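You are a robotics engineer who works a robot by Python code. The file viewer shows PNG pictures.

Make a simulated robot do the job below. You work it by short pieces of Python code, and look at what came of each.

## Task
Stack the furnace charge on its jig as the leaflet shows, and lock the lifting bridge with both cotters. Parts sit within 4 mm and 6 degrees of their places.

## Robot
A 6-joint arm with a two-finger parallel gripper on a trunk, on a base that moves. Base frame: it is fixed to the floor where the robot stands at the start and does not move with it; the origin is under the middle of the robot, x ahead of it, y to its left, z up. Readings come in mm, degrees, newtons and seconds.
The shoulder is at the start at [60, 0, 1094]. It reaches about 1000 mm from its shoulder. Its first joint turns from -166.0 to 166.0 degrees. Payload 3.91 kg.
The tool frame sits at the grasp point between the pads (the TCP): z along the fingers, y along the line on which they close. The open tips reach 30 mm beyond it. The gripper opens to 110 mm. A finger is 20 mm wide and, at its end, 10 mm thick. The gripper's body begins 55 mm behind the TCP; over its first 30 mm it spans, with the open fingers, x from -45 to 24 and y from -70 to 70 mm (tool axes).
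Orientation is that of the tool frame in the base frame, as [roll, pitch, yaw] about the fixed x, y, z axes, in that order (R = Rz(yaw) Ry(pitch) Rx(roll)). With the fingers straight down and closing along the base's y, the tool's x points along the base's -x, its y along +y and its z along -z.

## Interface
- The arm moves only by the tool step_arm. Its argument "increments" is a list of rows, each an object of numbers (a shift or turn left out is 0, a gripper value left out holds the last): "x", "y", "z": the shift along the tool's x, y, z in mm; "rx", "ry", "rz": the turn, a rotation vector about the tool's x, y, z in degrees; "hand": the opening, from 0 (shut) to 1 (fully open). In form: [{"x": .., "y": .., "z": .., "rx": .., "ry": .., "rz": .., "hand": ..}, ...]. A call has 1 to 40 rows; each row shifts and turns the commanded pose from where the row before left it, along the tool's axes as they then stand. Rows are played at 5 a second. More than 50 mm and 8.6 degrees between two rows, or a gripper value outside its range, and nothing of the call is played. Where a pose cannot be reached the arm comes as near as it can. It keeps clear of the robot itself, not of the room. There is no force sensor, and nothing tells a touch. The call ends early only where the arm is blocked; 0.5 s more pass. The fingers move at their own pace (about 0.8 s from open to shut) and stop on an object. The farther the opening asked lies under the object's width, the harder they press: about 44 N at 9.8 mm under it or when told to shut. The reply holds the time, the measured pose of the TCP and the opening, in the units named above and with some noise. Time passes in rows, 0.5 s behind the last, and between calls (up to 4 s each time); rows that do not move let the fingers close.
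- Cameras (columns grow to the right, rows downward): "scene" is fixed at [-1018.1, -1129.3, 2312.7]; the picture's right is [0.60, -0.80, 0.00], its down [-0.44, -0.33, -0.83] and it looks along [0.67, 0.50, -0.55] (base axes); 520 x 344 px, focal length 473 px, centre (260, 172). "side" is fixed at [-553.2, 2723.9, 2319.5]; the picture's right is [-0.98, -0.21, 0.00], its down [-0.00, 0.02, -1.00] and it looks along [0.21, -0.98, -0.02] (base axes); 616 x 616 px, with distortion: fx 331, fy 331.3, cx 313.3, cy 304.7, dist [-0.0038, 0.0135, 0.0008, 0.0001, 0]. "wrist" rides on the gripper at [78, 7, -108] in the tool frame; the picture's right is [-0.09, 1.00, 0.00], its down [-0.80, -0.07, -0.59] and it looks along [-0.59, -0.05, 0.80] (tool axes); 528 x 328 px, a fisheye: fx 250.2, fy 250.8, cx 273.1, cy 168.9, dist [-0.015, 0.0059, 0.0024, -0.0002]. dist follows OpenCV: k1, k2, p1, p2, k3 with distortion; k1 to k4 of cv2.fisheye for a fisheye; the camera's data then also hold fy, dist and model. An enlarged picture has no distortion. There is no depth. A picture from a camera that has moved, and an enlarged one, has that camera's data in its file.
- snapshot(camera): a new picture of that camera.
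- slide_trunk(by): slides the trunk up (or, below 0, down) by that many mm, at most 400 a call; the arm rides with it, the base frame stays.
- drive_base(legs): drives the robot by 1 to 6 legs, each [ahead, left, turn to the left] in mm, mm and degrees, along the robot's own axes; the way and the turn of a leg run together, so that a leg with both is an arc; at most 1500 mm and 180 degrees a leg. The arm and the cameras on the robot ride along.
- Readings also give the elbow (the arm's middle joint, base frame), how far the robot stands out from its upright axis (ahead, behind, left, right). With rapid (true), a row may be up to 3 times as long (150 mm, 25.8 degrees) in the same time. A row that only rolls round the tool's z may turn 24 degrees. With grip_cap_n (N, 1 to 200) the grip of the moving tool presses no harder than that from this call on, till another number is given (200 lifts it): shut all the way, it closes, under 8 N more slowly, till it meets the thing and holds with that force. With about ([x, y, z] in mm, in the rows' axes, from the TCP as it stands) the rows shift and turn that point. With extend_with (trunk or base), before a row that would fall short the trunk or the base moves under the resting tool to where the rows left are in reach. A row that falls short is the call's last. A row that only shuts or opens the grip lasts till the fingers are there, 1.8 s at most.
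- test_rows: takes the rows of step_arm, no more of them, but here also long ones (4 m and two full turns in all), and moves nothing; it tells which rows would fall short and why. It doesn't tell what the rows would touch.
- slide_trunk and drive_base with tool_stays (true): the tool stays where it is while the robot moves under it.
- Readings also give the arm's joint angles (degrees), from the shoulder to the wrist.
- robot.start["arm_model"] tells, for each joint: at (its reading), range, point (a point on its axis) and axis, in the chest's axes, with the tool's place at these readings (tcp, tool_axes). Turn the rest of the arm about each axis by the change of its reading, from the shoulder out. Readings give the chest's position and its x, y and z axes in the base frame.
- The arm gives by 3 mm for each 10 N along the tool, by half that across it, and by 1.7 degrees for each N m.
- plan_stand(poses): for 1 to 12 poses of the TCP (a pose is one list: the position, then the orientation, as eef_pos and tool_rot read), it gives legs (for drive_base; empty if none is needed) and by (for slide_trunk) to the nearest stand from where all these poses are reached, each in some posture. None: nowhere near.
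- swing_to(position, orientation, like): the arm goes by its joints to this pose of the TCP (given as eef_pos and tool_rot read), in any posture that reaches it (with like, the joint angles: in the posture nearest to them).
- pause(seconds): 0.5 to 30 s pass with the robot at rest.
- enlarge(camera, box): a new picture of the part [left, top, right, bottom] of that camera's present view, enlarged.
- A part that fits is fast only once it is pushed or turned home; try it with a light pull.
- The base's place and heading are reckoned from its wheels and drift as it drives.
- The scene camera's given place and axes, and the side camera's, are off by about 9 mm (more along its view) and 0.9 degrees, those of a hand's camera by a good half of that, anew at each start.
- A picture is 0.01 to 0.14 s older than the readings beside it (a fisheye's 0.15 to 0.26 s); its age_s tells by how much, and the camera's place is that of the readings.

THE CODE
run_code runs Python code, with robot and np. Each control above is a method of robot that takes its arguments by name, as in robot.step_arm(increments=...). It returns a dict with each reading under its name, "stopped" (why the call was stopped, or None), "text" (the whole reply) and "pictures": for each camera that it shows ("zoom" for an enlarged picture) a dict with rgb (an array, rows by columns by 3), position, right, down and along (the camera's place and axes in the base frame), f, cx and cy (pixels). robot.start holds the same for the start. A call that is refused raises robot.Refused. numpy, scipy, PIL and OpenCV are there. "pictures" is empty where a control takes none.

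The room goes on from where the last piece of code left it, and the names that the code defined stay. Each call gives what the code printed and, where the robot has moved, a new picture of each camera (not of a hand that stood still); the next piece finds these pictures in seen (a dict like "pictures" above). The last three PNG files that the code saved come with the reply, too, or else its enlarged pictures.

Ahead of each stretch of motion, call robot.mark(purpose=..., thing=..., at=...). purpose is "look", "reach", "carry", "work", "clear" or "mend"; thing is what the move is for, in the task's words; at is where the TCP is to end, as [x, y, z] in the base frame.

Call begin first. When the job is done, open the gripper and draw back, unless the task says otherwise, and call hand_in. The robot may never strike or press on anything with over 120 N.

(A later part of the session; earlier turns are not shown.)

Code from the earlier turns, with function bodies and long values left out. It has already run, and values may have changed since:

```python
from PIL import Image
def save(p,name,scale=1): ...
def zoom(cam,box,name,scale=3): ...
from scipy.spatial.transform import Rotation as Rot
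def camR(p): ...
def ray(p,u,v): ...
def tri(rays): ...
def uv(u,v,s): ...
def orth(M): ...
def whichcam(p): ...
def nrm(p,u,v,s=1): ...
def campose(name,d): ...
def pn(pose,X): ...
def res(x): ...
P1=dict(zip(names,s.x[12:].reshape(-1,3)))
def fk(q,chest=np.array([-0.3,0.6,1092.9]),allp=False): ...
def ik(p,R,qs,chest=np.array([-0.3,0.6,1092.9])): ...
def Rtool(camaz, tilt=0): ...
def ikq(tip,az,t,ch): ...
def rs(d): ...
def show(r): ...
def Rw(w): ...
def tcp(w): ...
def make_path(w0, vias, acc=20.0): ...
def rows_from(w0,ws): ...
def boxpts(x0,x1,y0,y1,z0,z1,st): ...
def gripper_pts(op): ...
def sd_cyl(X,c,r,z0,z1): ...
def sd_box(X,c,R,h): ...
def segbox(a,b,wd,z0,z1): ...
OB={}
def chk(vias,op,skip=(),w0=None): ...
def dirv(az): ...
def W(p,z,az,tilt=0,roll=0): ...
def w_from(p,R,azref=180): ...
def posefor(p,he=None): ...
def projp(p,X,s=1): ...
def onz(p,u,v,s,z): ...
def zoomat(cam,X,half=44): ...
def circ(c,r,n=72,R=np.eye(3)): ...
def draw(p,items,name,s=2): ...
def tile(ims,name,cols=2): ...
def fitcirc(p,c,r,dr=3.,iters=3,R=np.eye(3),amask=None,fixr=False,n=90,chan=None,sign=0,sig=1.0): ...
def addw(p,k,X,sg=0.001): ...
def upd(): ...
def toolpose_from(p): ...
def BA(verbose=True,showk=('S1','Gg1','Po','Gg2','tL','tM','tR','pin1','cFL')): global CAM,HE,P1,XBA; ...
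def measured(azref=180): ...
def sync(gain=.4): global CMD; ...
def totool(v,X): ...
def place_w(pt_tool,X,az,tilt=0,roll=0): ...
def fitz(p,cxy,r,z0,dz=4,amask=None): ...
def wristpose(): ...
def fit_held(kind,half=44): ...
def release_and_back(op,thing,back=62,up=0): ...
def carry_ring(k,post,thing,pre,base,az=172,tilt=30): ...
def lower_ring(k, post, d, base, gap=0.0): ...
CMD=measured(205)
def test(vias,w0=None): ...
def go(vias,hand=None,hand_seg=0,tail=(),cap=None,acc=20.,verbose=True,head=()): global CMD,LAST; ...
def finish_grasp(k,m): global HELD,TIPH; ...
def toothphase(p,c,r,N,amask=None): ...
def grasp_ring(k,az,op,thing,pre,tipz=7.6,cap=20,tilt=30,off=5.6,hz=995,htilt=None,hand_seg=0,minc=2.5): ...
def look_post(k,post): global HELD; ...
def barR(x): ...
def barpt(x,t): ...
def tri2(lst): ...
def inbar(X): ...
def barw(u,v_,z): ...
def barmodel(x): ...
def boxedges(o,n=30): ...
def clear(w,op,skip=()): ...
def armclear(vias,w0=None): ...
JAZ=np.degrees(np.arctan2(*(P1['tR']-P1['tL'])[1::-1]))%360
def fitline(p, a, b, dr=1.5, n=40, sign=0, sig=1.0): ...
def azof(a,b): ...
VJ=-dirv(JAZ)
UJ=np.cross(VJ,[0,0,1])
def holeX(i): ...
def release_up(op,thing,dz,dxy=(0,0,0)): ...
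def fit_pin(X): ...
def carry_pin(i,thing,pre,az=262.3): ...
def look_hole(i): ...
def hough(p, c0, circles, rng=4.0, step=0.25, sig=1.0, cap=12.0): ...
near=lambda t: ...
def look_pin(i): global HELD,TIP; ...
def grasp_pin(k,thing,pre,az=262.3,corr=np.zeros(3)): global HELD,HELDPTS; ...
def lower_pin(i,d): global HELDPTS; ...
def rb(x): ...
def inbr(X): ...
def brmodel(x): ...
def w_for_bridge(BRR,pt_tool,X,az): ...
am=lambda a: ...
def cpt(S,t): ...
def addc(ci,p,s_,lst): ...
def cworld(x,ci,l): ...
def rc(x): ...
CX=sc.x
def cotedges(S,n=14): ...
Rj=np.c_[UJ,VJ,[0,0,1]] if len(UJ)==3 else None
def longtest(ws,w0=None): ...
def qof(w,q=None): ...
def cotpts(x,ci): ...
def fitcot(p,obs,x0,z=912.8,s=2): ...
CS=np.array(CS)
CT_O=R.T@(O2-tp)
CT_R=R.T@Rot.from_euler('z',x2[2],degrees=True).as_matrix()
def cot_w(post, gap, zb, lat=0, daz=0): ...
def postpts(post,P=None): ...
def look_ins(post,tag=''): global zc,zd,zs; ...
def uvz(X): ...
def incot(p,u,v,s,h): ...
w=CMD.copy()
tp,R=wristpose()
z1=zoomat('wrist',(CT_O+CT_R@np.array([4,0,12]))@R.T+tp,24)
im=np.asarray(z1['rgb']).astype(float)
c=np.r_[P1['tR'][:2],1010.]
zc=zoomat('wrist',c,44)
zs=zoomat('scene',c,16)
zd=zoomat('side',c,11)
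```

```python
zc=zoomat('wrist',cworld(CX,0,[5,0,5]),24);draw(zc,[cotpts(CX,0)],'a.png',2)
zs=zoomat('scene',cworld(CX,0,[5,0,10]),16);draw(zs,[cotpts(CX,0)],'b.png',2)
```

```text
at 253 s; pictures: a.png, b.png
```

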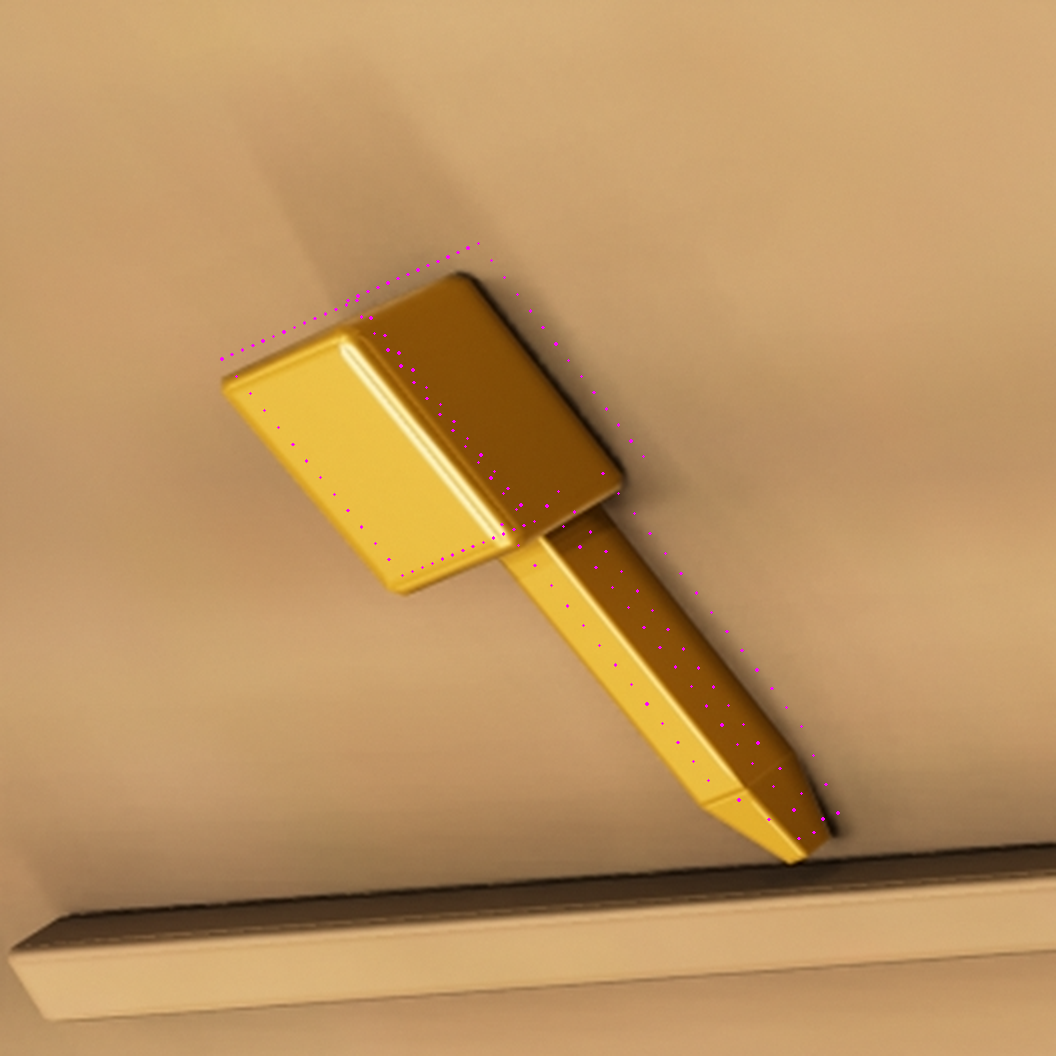

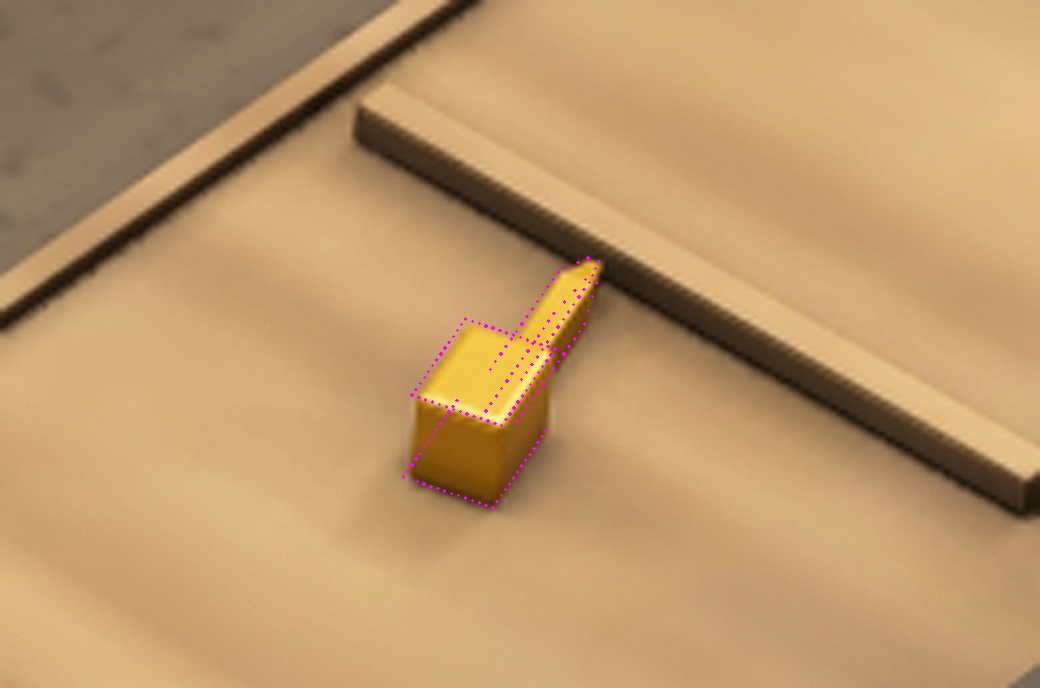

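```python
obs=[(('tap',-1,1),(700,806)),(('tap',1,1),(745,790)),(('tip',-1,1),(790,864)),(('tip',1,1),(806,857)),(('front',-1,1),(398,599)),(('rear',-1,1),(217,381)),(('rear',1,0),(468,267)),(('front',1,0),(632,478))]
x,r=fitcot(zc,obs,CX[:3]);print(x,r.round(1))
x1=np.array([.6,.6,.7])*x+np.array([.4,.4,.3])*CX[:3];print(x1)
sync(.3)
O=np.r_[x1[:2],912.8];Rz=Rot.from_euler('z',x1[2],degrees=True)
wg=W(O+Rz.apply([-11.3,0,0]),916.6,180+x1[2],2)
wa=wg.copy();wa[2]=985;wa[:2]+=[0,6]
vias=[(W((528,-225),1036,177,4),70,44),(wa,50,40),(wg,0,22)]
chk(vias,32);armclear(vias);print(test(vias),wg)
ws,_=make_path(CMD,vias)
for w in ws: print(w.round(0),clear(w,32))
```

```text
[ 531.55 -359.      7.82] [[-0.1 -3.2]
 [-1.3 -3.9]
 [-0.2 -3.5]
 [-1.  -2.2]
 [-3.1  1.1]
 [-1.4  4. ]
 [ 3.5  2.8]
 [ 3.7  3.2]]
[ 530.81 -358.23    7.87]
min clearance (10.6, 'tR') rows 10
arm to leaflet 119
every row is in reach [ 519.62 -359.77  916.6   187.87    2.      0.  ]
[ 535. -155. 1038.  173.    5.    0.] (10.6, 'tR')
[ 532. -185. 1036.  175.    4.    0.] (13.8, 'tR')
[ 529. -224. 1030.  177.    4.    0.] (41.8, 'bridge')
[ 526. -262. 1020.  180.    3.    0.] (55.1, 'pinset-3')
[ 523. -298. 1007.  183.    3.    0.] (77.0, 'bar_set')
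[ 521. -330.  991.  186.    2.    0.] (78.3, 'batten1')
[ 520. -349.  968.  187.    2.    0.] (57.0, 'batten1')
[ 520. -357.  944.  188.    2.    0.] (38.4, 'batten1')
[ 520. -359.  925.  188.    2.    0.] (29.5, 'batten1')
[ 520. -360.  917.  188.    2.    0.] (28.7, 'batten1')
at 253 s; pictures: scene, wrist, side
```

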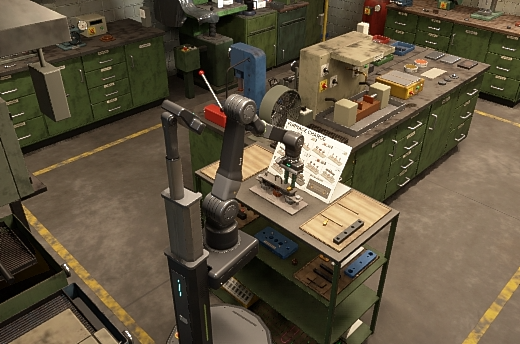

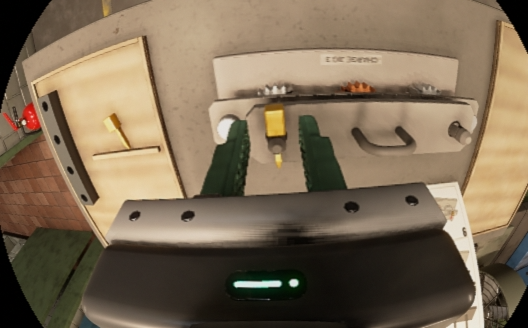

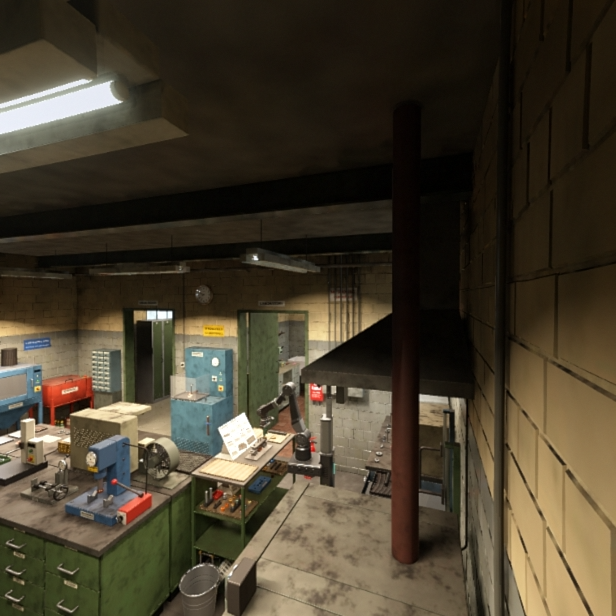

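```python
robot.mark(purpose='reach',thing='cotter',at=tcp(wg)[0].round().tolist())
go(vias,tail=[{},{'hand':0},{}])
zc=zoomat('wrist',O+Rz.apply([5,0,5]),50);save(zc,'a.png',2)
zs=zoomat('scene',O+Rz.apply([5,0,20]),24);save(zs,'b.png',2)
zd=zoomat('side',O+Rz.apply([5,0,20]),14);save(zd,'c.png',1)
```

```text
13 rows; t 256.2 cmd [ 519.62 -359.77  916.6   187.87    2.      0.  ] err [ 0.46 -0.81  0.59 -0.1   0.22  0.  ] grip 12.5 q [31.6, 43.5, 0.0, 91.3, -2.0, 46.7, -37.9] chest z 1094.0
at 256 s; pictures: scene, wrist, side, a.png, b.png, c.png
```

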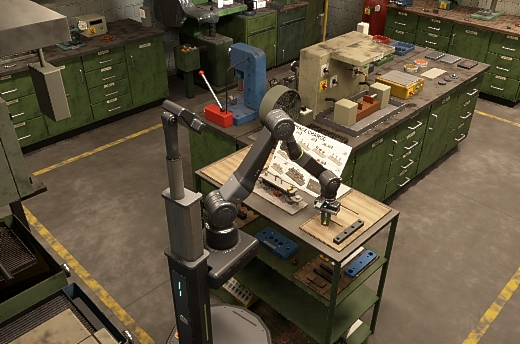

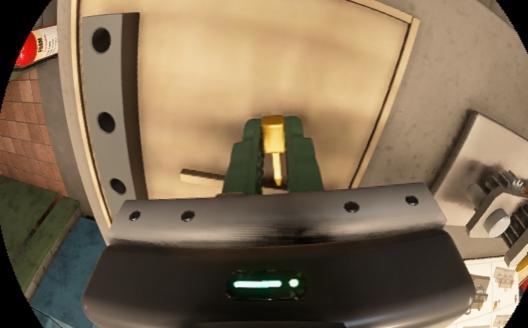

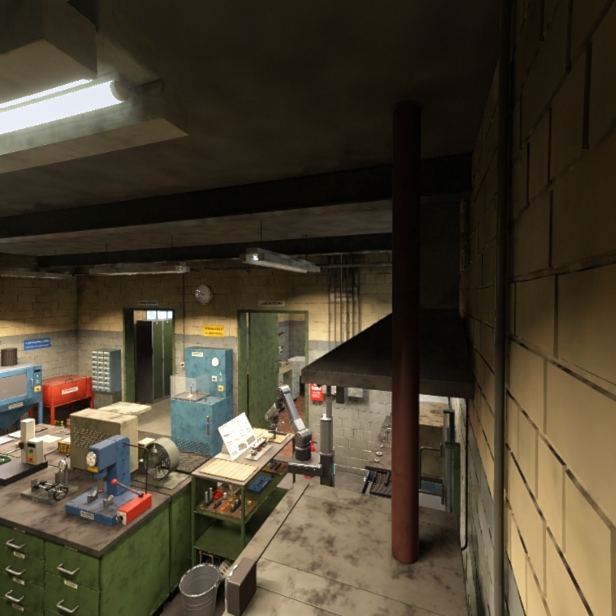

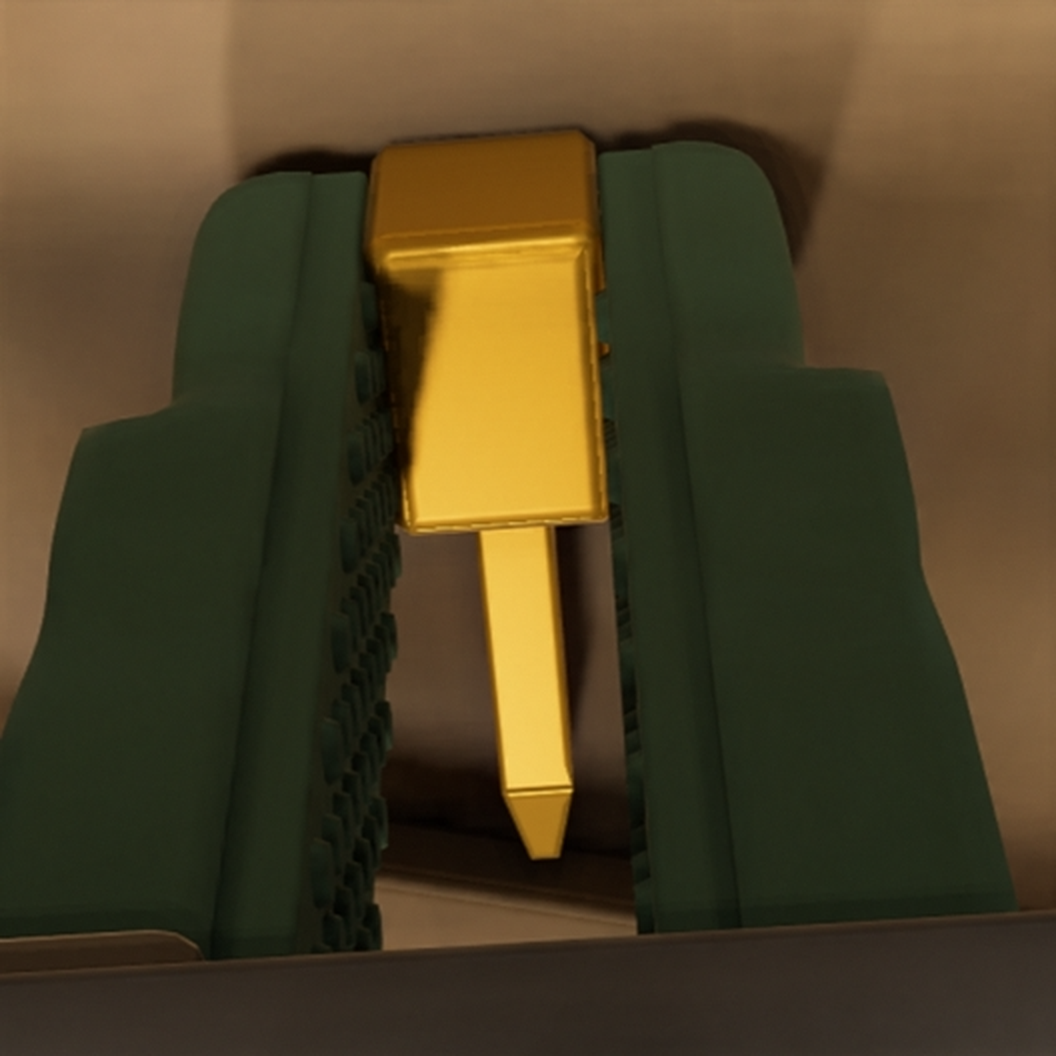

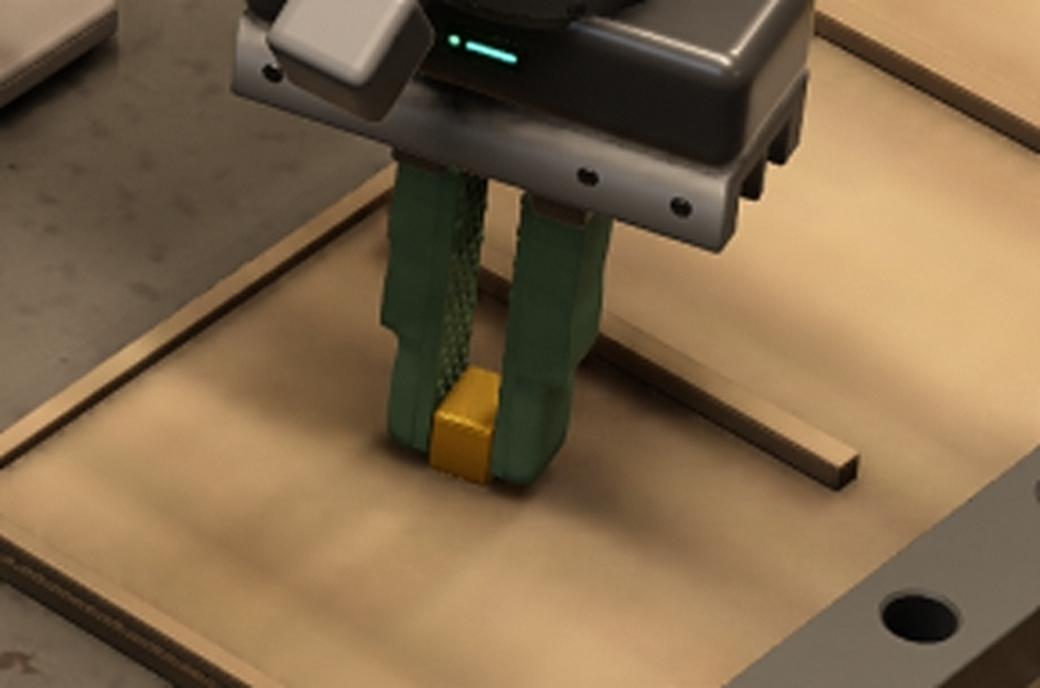

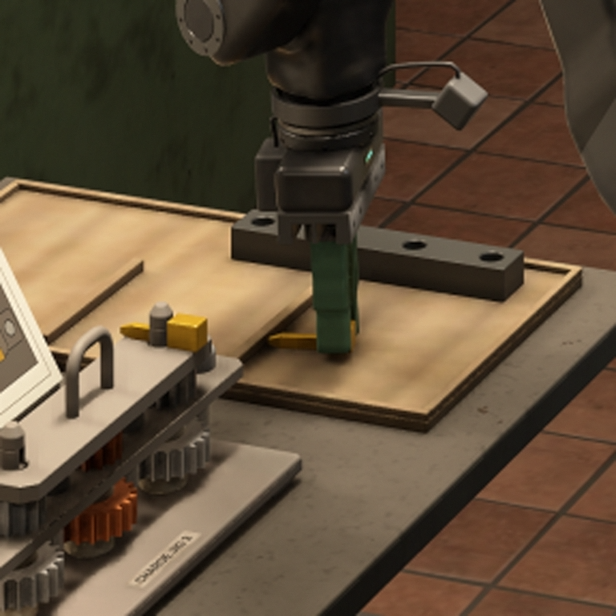

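```python
obs2=[(('tap',-1,1),(504,793)),(('tap',1,1),(574,789)),(('tip',-1,1),(533,860)),(('tip',1,1),(560,858)),(('front',-1,1),(398,535)),(('front',1,1),(623,522)),(('rear',-1,1),(365,239)),(('rear',1,1),(606,224))]
x2,r=fitcot(zc,obs2,x1);print(x2,r.round(1))
tp,R=toolpose_from(zc);print('view pose',w_from(tp,R,188),measured(188))
O2=np.r_[x2[:2],912.8];CT_O=R.T@(O2-tp);CT_R=R.T@Rot.from_euler('z',x2[2],degrees=True).as_matrix();print(CT_O,CT_R)
PT=cotedges(CS)@CT_R.T+CT_O;HELDPTS=PT[::3]
draw(zc,[PT@R.T+tp],'a.png',2);draw(zs,[PT@R.T+tp],'b.png',2)
sync(.4)
whov=cot_w('tL',48,1007.2)
w1=CMD.copy();w1[:3]+=[-4,2,45]
w2=cot_w('tR',88,1016);w2[:2]-=VJ[:2]*75;w2[3]=177
w3=cot_w('tL',66,1013);w3[:2]-=VJ[:2]*6
vias=[(w1,28,36),(w2,80,44),(w3,32,42),(whov,0,18)]
chk(vias,13);armclear(vias);print(test(vias));print(whov)
ws,_=make_path(CMD,vias)
for w in ws: print(w.round(0),clear(w,13),qof(w)[0])
```

```text
[ 529.17 -359.15    7.65] [[ 0.1 -1.5]
 [-0.7 -1.8]
 [ 1.2 -1.1]
 [-2.3 -0.5]
 [ 1.2  2. ]
 [ 0.6  0.1]
 [-0.5  2. ]
 [ 0.1 -0.5]]
view pose [ 519.8  -360.61  916.07  187.77    2.22    0.  ] [ 520.08 -360.59  917.19  187.77    2.22    0.  ]
[-9.6   0.18 32.9 ] [[-1.   -0.    0.04]
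 [-0.    1.   -0.  ]
 [-0.04 -0.   -1.  ]]
min clearance (4.2, 'bridge') rows 14
arm to leaflet 126
every row is in reach
[ 519.75   30.14 1010.47  172.39    2.22    0.  ]
[ 519. -360.  929.  188.    2.    0.] (10.7, 'batten1') [ 31.9  42.2   0.   90.9  -1.8  48.4 -38.5]
[ 514. -354.  955.  187.    2.    0.] (36.3, 'batten1') [ 31.5  38.8   0.   91.4  -1.7  51.4 -37.9]
[ 503. -329.  973.  186.    2.    0.] (58.4, 'batten1') [ 29.7  34.8   0.   94.9  -1.6  52.  -34.5]
[ 487. -293.  986.  183.    2.    0.] (78.3, 'bar_set') [ 26.5  30.    0.  100.1  -1.4  51.7 -28.9]
[ 471. -257. 1000.  181.    2.    0.] (60.3, 'bar_set') [ 22.7  25.2   0.  104.8  -1.1  52.  -22.7]
[ 461. -218. 1010.  178.    2.    0.] (45.8, 'bar_set') [ 17.6  21.1   0.  108.5  -0.8  52.5 -15.6]
[ 459. -178. 1016.  177.    2.    0.] (33.0, 'bridge') [ 11.3  18.2   0.  111.   -0.4  52.9  -7.8]
[ 463. -138. 1018.  176.    2.    0.] (20.1, 'cotR') [  4.3  17.    0.  112.1  -0.   53.1   0. ]
[ 472.  -98. 1018.  175.    2.    0.] (25.1, 'bridge') [ -2.6  17.1   0.  112.    0.3  53.1   7.5]
[ 481.  -59. 1017.  174.    2.    0.] (21.7, 'bridge') [ -9.1  17.7   0.  111.2   0.7  53.2  14.6]
[ 490.  -20. 1017.  173.    2.    0.] (18.4, 'bridge') [-15.3  18.9   0.  109.6   1.   53.5  21.3]
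[ 499.   12. 1016.  173.    2.    0.] (14.4, 'bridge') [-19.9  20.4   0.  107.7   1.2  53.9  26.5]
[ 512.   28. 1013.  172.    2.    0.] (7.2, 'bridge') [-21.5  22.5   0.  105.4   1.3  54.   28.3]
[ 520.   30. 1010.  172.    2.    0.] (4.2, 'bridge') [-21.4  23.6   0.  104.3   1.3  54.   28.3]
at 256 s; pictures: scene, wrist, side, a.png, b.png
```

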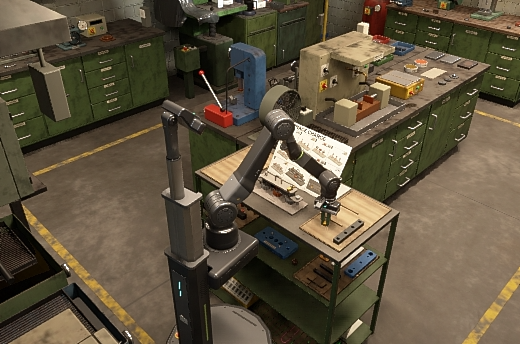

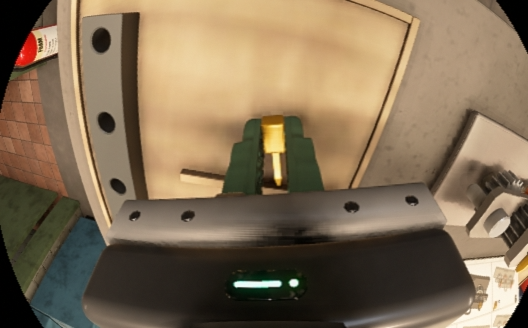

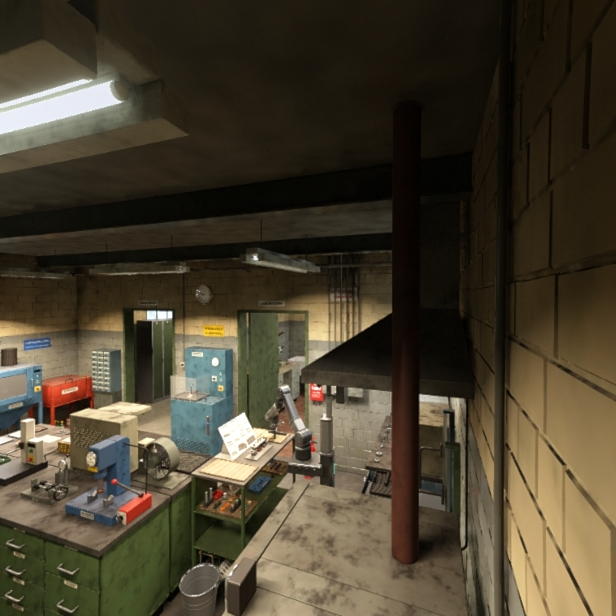

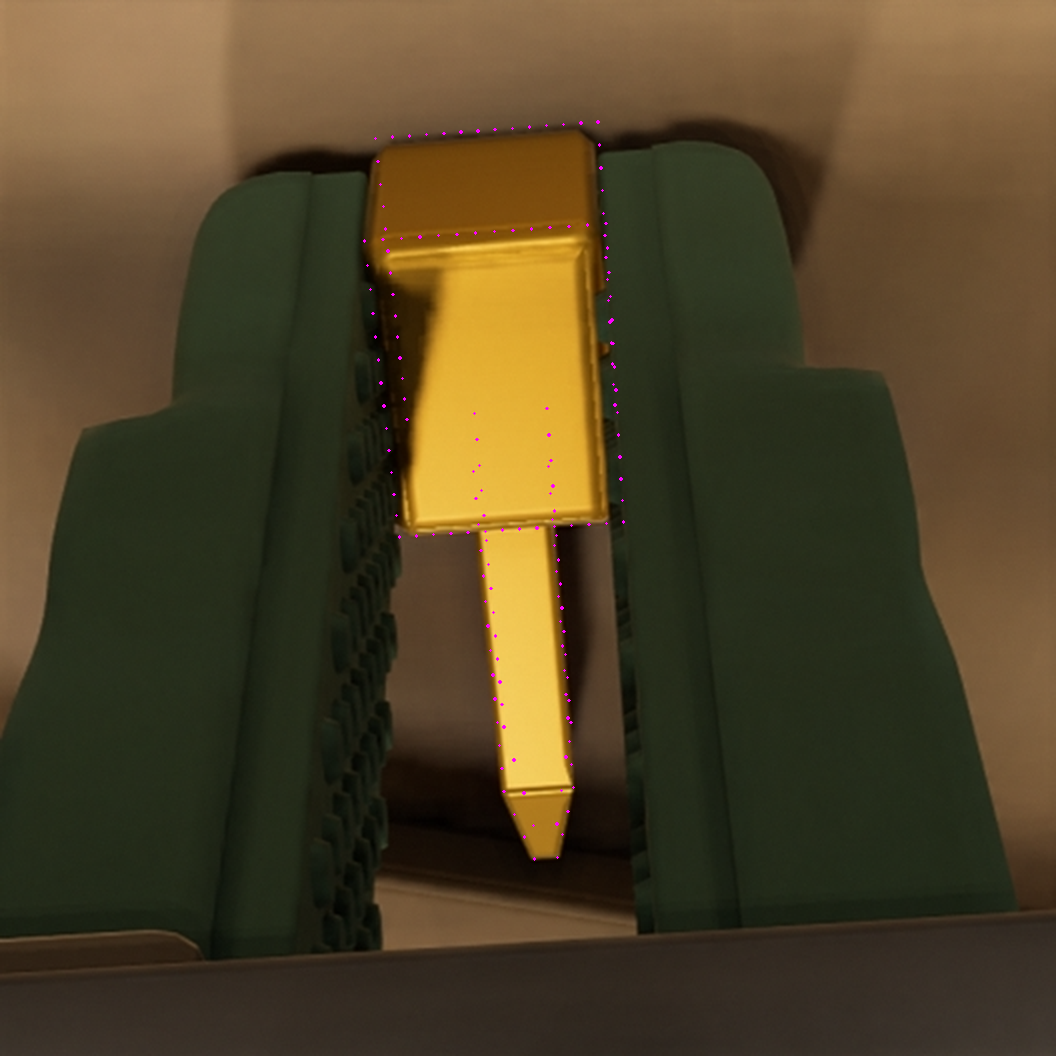

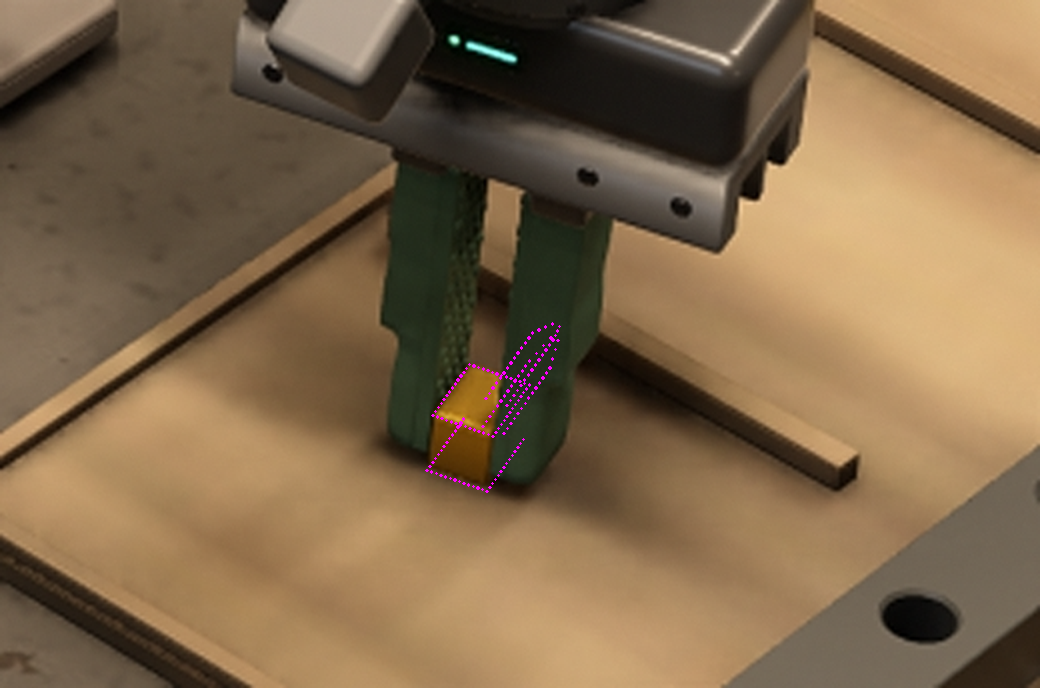

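```python
whov=cot_w('tL',48,1007.6);vias[-1]=(whov,0,18)
robot.mark(purpose='carry',thing='cotter',at=tcp(cot_w('tL',7,1004.3))[0].round().tolist())
go(vias,tail=[{}])
look_ins('tL')
tp,R=wristpose();cL=np.r_[P1['tL'][:2],1003.5]
z1=zoomat('wrist',cL-UJ*10+[0,0,2],16);save(z1,'a.png',2)
z2=zoomat('scene',cL-UJ*14+[0,0,5],8)
z3=zoomat('side',cL-UJ*20+[0,0,5],5)
def pair(p,X,s,half,name,items):
    u,v=projp(p,X,s);box=tuple(int(a) for a in(u-half[0],v-half[1],u+half[0],v+half[1]))
    tile([draw(p,[],None,s).crop(box),draw(p,items,None,s).crop(box)],name,1)
its=[PT@R.T+tp,postpts('tL')]
pair(z2,cL-UJ*22+[0,0,6],7,(520,330),'b.png',its);pair(z3,cL-UJ*28+[0,0,6],6,(500,260),'c.png',its)
```

```text
15 rows; t 260.0 cmd [ 519.75   30.14 1010.87  172.39    2.22    0.  ] err [ 1.23  0.52 -0.41  0.21 -0.15  0.22] grip 12.5 q [-21.7, 23.7, 0.0, 104.3, 1.0, 54.0, 28.6] chest z 1093.8
cotter origin u,v,z -46.82 0.25 1006.65 view [ 520.94   30.21 1009.89  172.6     2.07    0.22]
at 260 s; pictures: scene, wrist, side, a.png, b.png, c.png
```

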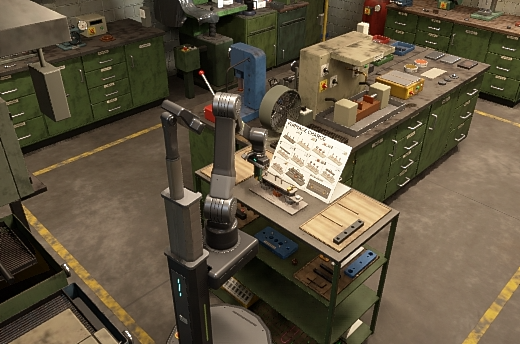

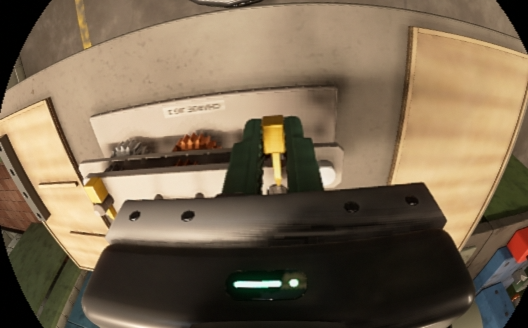

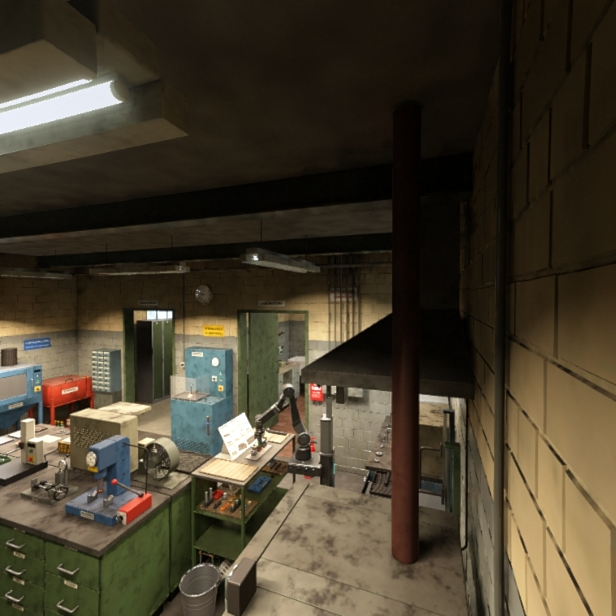

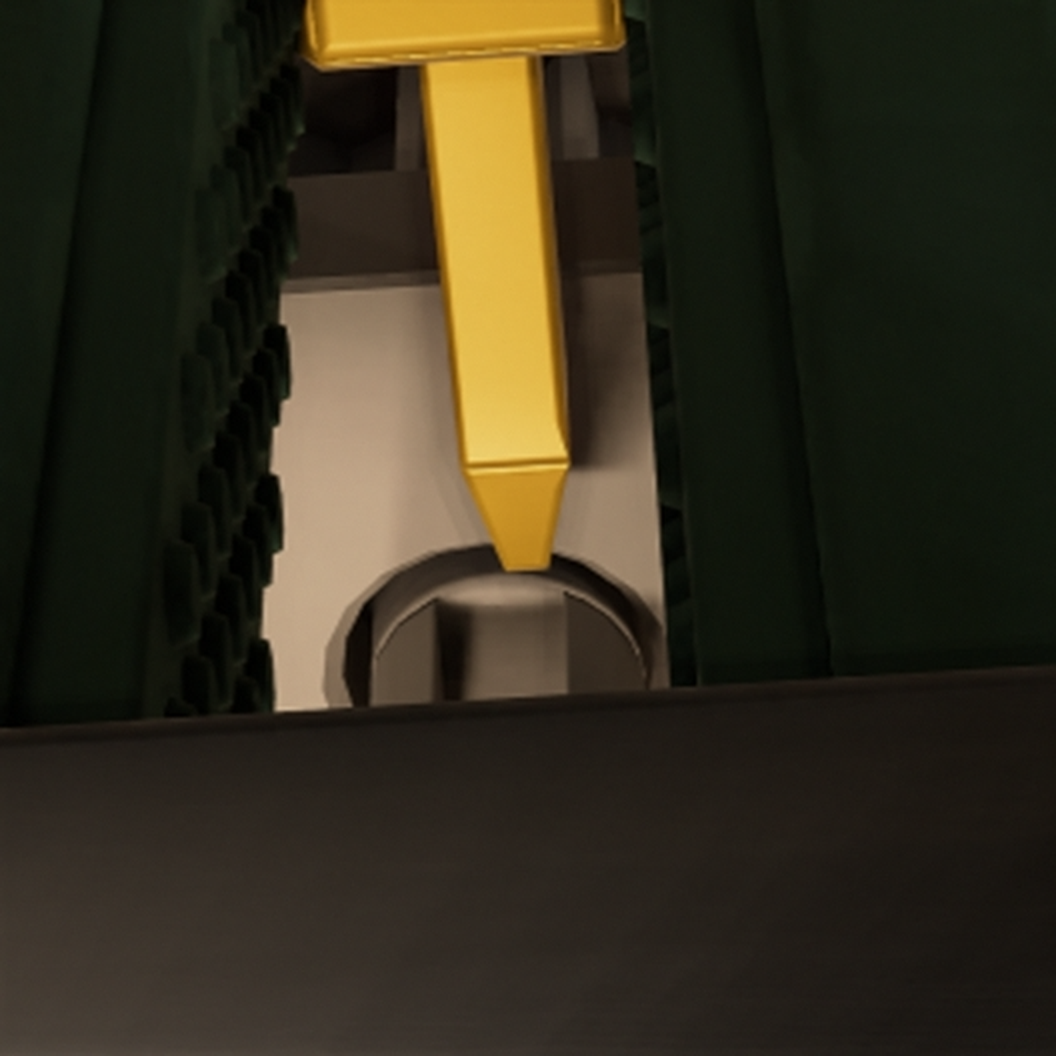

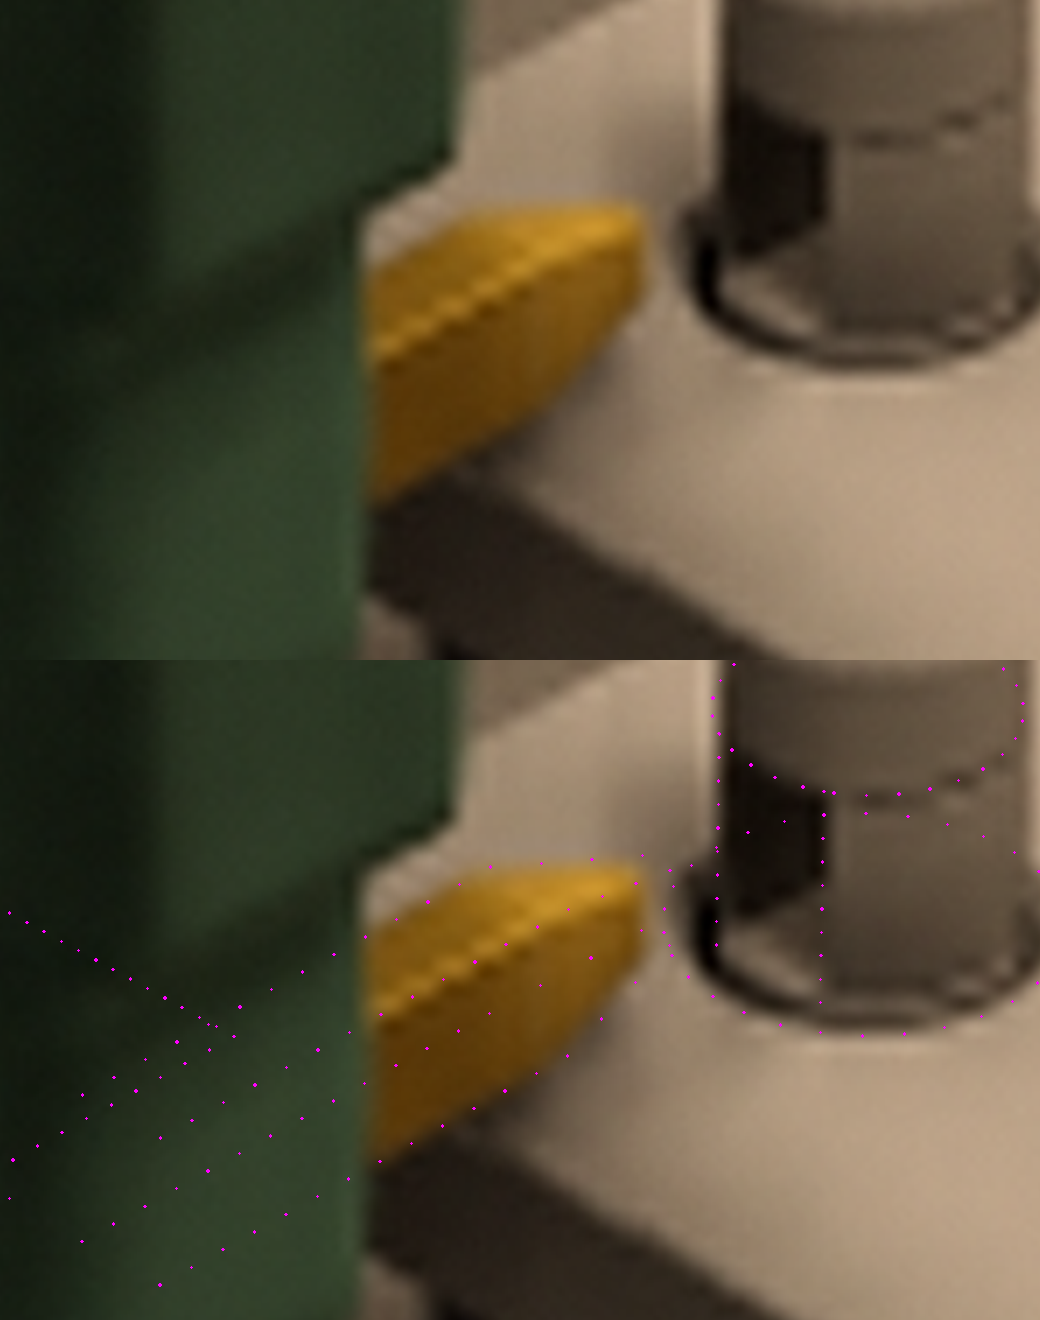

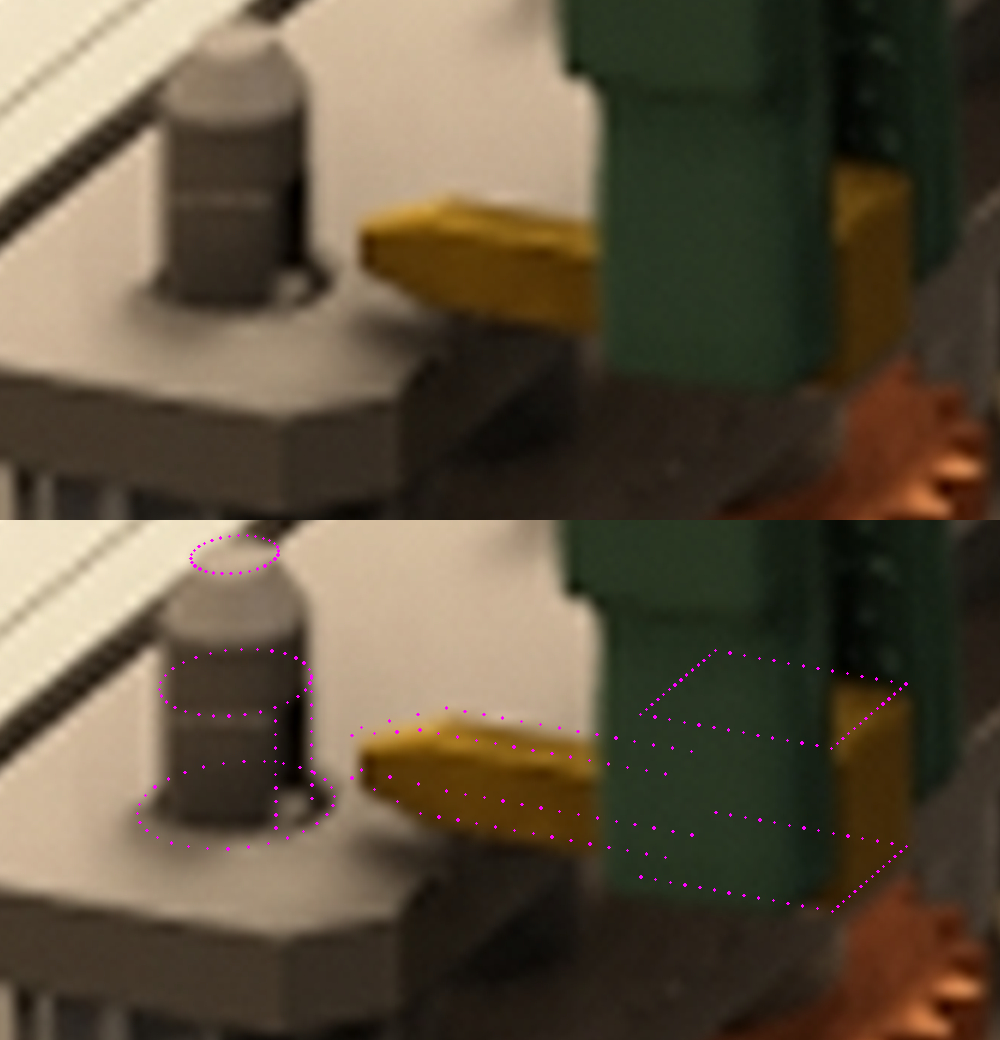

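```python
c=np.r_[P1['tL'][:2],0]
for z in(1003,1003.5,1004): print('slot corners',uvz(onz(z1,437,598,2,z)),uvz(onz(z1,566,590,2,z)),'edge',uvz(onz(z1,290,285,2,z)),uvz(onz(z1,635,264,2,z)))
for t,q in[(('tip',-1,1),(506,571)),(('tip',1,1),(550,569)),(('tap',-1,1),(465,468)),(('tap',1,1),(570,463)),(('front',-1,1),(310,71)),(('front',1,1),(630,51))]:
    X=(CT_O+CT_R@cpt(CS,t))@R.T+tp;print(t,uvz(X),uvz(onz(z1,*q,2,X[2])))
print(np.degrees(np.arctan2(*(R@CT_R[:,0])[[1,0]])),JAZ-270,'blade slope',np.degrees(np.arcsin((R@CT_R[:,0])[2])))
```

```text
slot corners [  -4.33   -4.63 1003.  ] [  -4.4     1.83 1003.  ] edge [ -23.72  -10.1  1003.  ] [ -23.77    6.21 1003.  ]
slot corners [  -4.74   -4.59 1003.5 ] [  -4.8     1.85 1003.5 ] edge [ -24.06  -10.05 1003.5 ] [ -24.11    6.21 1003.5 ]
slot corners [  -5.14   -4.56 1004.  ] [  -5.2     1.86 1004.  ] edge [ -24.4    -9.99 1004.  ] [ -24.45    6.21 1004.  ]
('tip', -1, 1) [ -13.03   -0.46 1011.95] [ -12.93   -0.64 1011.95]
('tip', 1, 1) [ -13.04    1.25 1011.95] [ -12.91    1.42 1011.95]
('tap', -1, 1) [ -21.11   -2.05 1014.37] [ -20.91   -1.97 1014.37]
('tap', 1, 1) [ -21.13    2.8  1014.36] [ -20.85    2.77 1014.36]
('front', -1, 1) [ -46.83   -6.64 1021.84] [ -46.78   -6.27 1021.84]
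('front', 1, 1) [ -46.89    7.26 1021.79] [ -46.76    6.52 1021.79]
-7.52165688249296 -7.735439039913103 blade slope 0.15273930343984465
at 260 s; pictures: none, as the robot has not moved
```

```python
wa=CMD.copy();wa[:3]+=UJ*5+VJ*-1.75+[0,0,-1.3];wa[3]-=.15
w=wa.copy();w[:3]+=UJ*15
go([(wa,3,6),(w,0,9)])
look_ins('tL')
tp,R=wristpose()
z1=zoomat('wrist',(CT_O+CT_R@np.array([18,0,9]))@R.T+tp,16);im=np.asarray(z1['rgb']).astype(float)
Image.fromarray(np.clip((im/255)**.6*255,0,255).astype(np.uint8)).resize((1056,1056),Image.LANCZOS).save('a.png')
```

```text
3 rows; t 261.0 cmd [ 539.33   25.72 1009.57  172.24    2.22    0.  ] err [ 0.48 -0.17 -0.48  0.35 -0.13  0.13] grip 12.5 q [-20.0, 25.8, 0.0, 101.4, 1.0, 54.8, 26.9] chest z 1093.8
cotter origin u,v,z -26.78 -1.85 1005.5 view [ 540.51   25.43 1008.75  172.6     2.09    0.13]
at 261 s; pictures: scene, wrist, side, b.png, c.png, a.png
```

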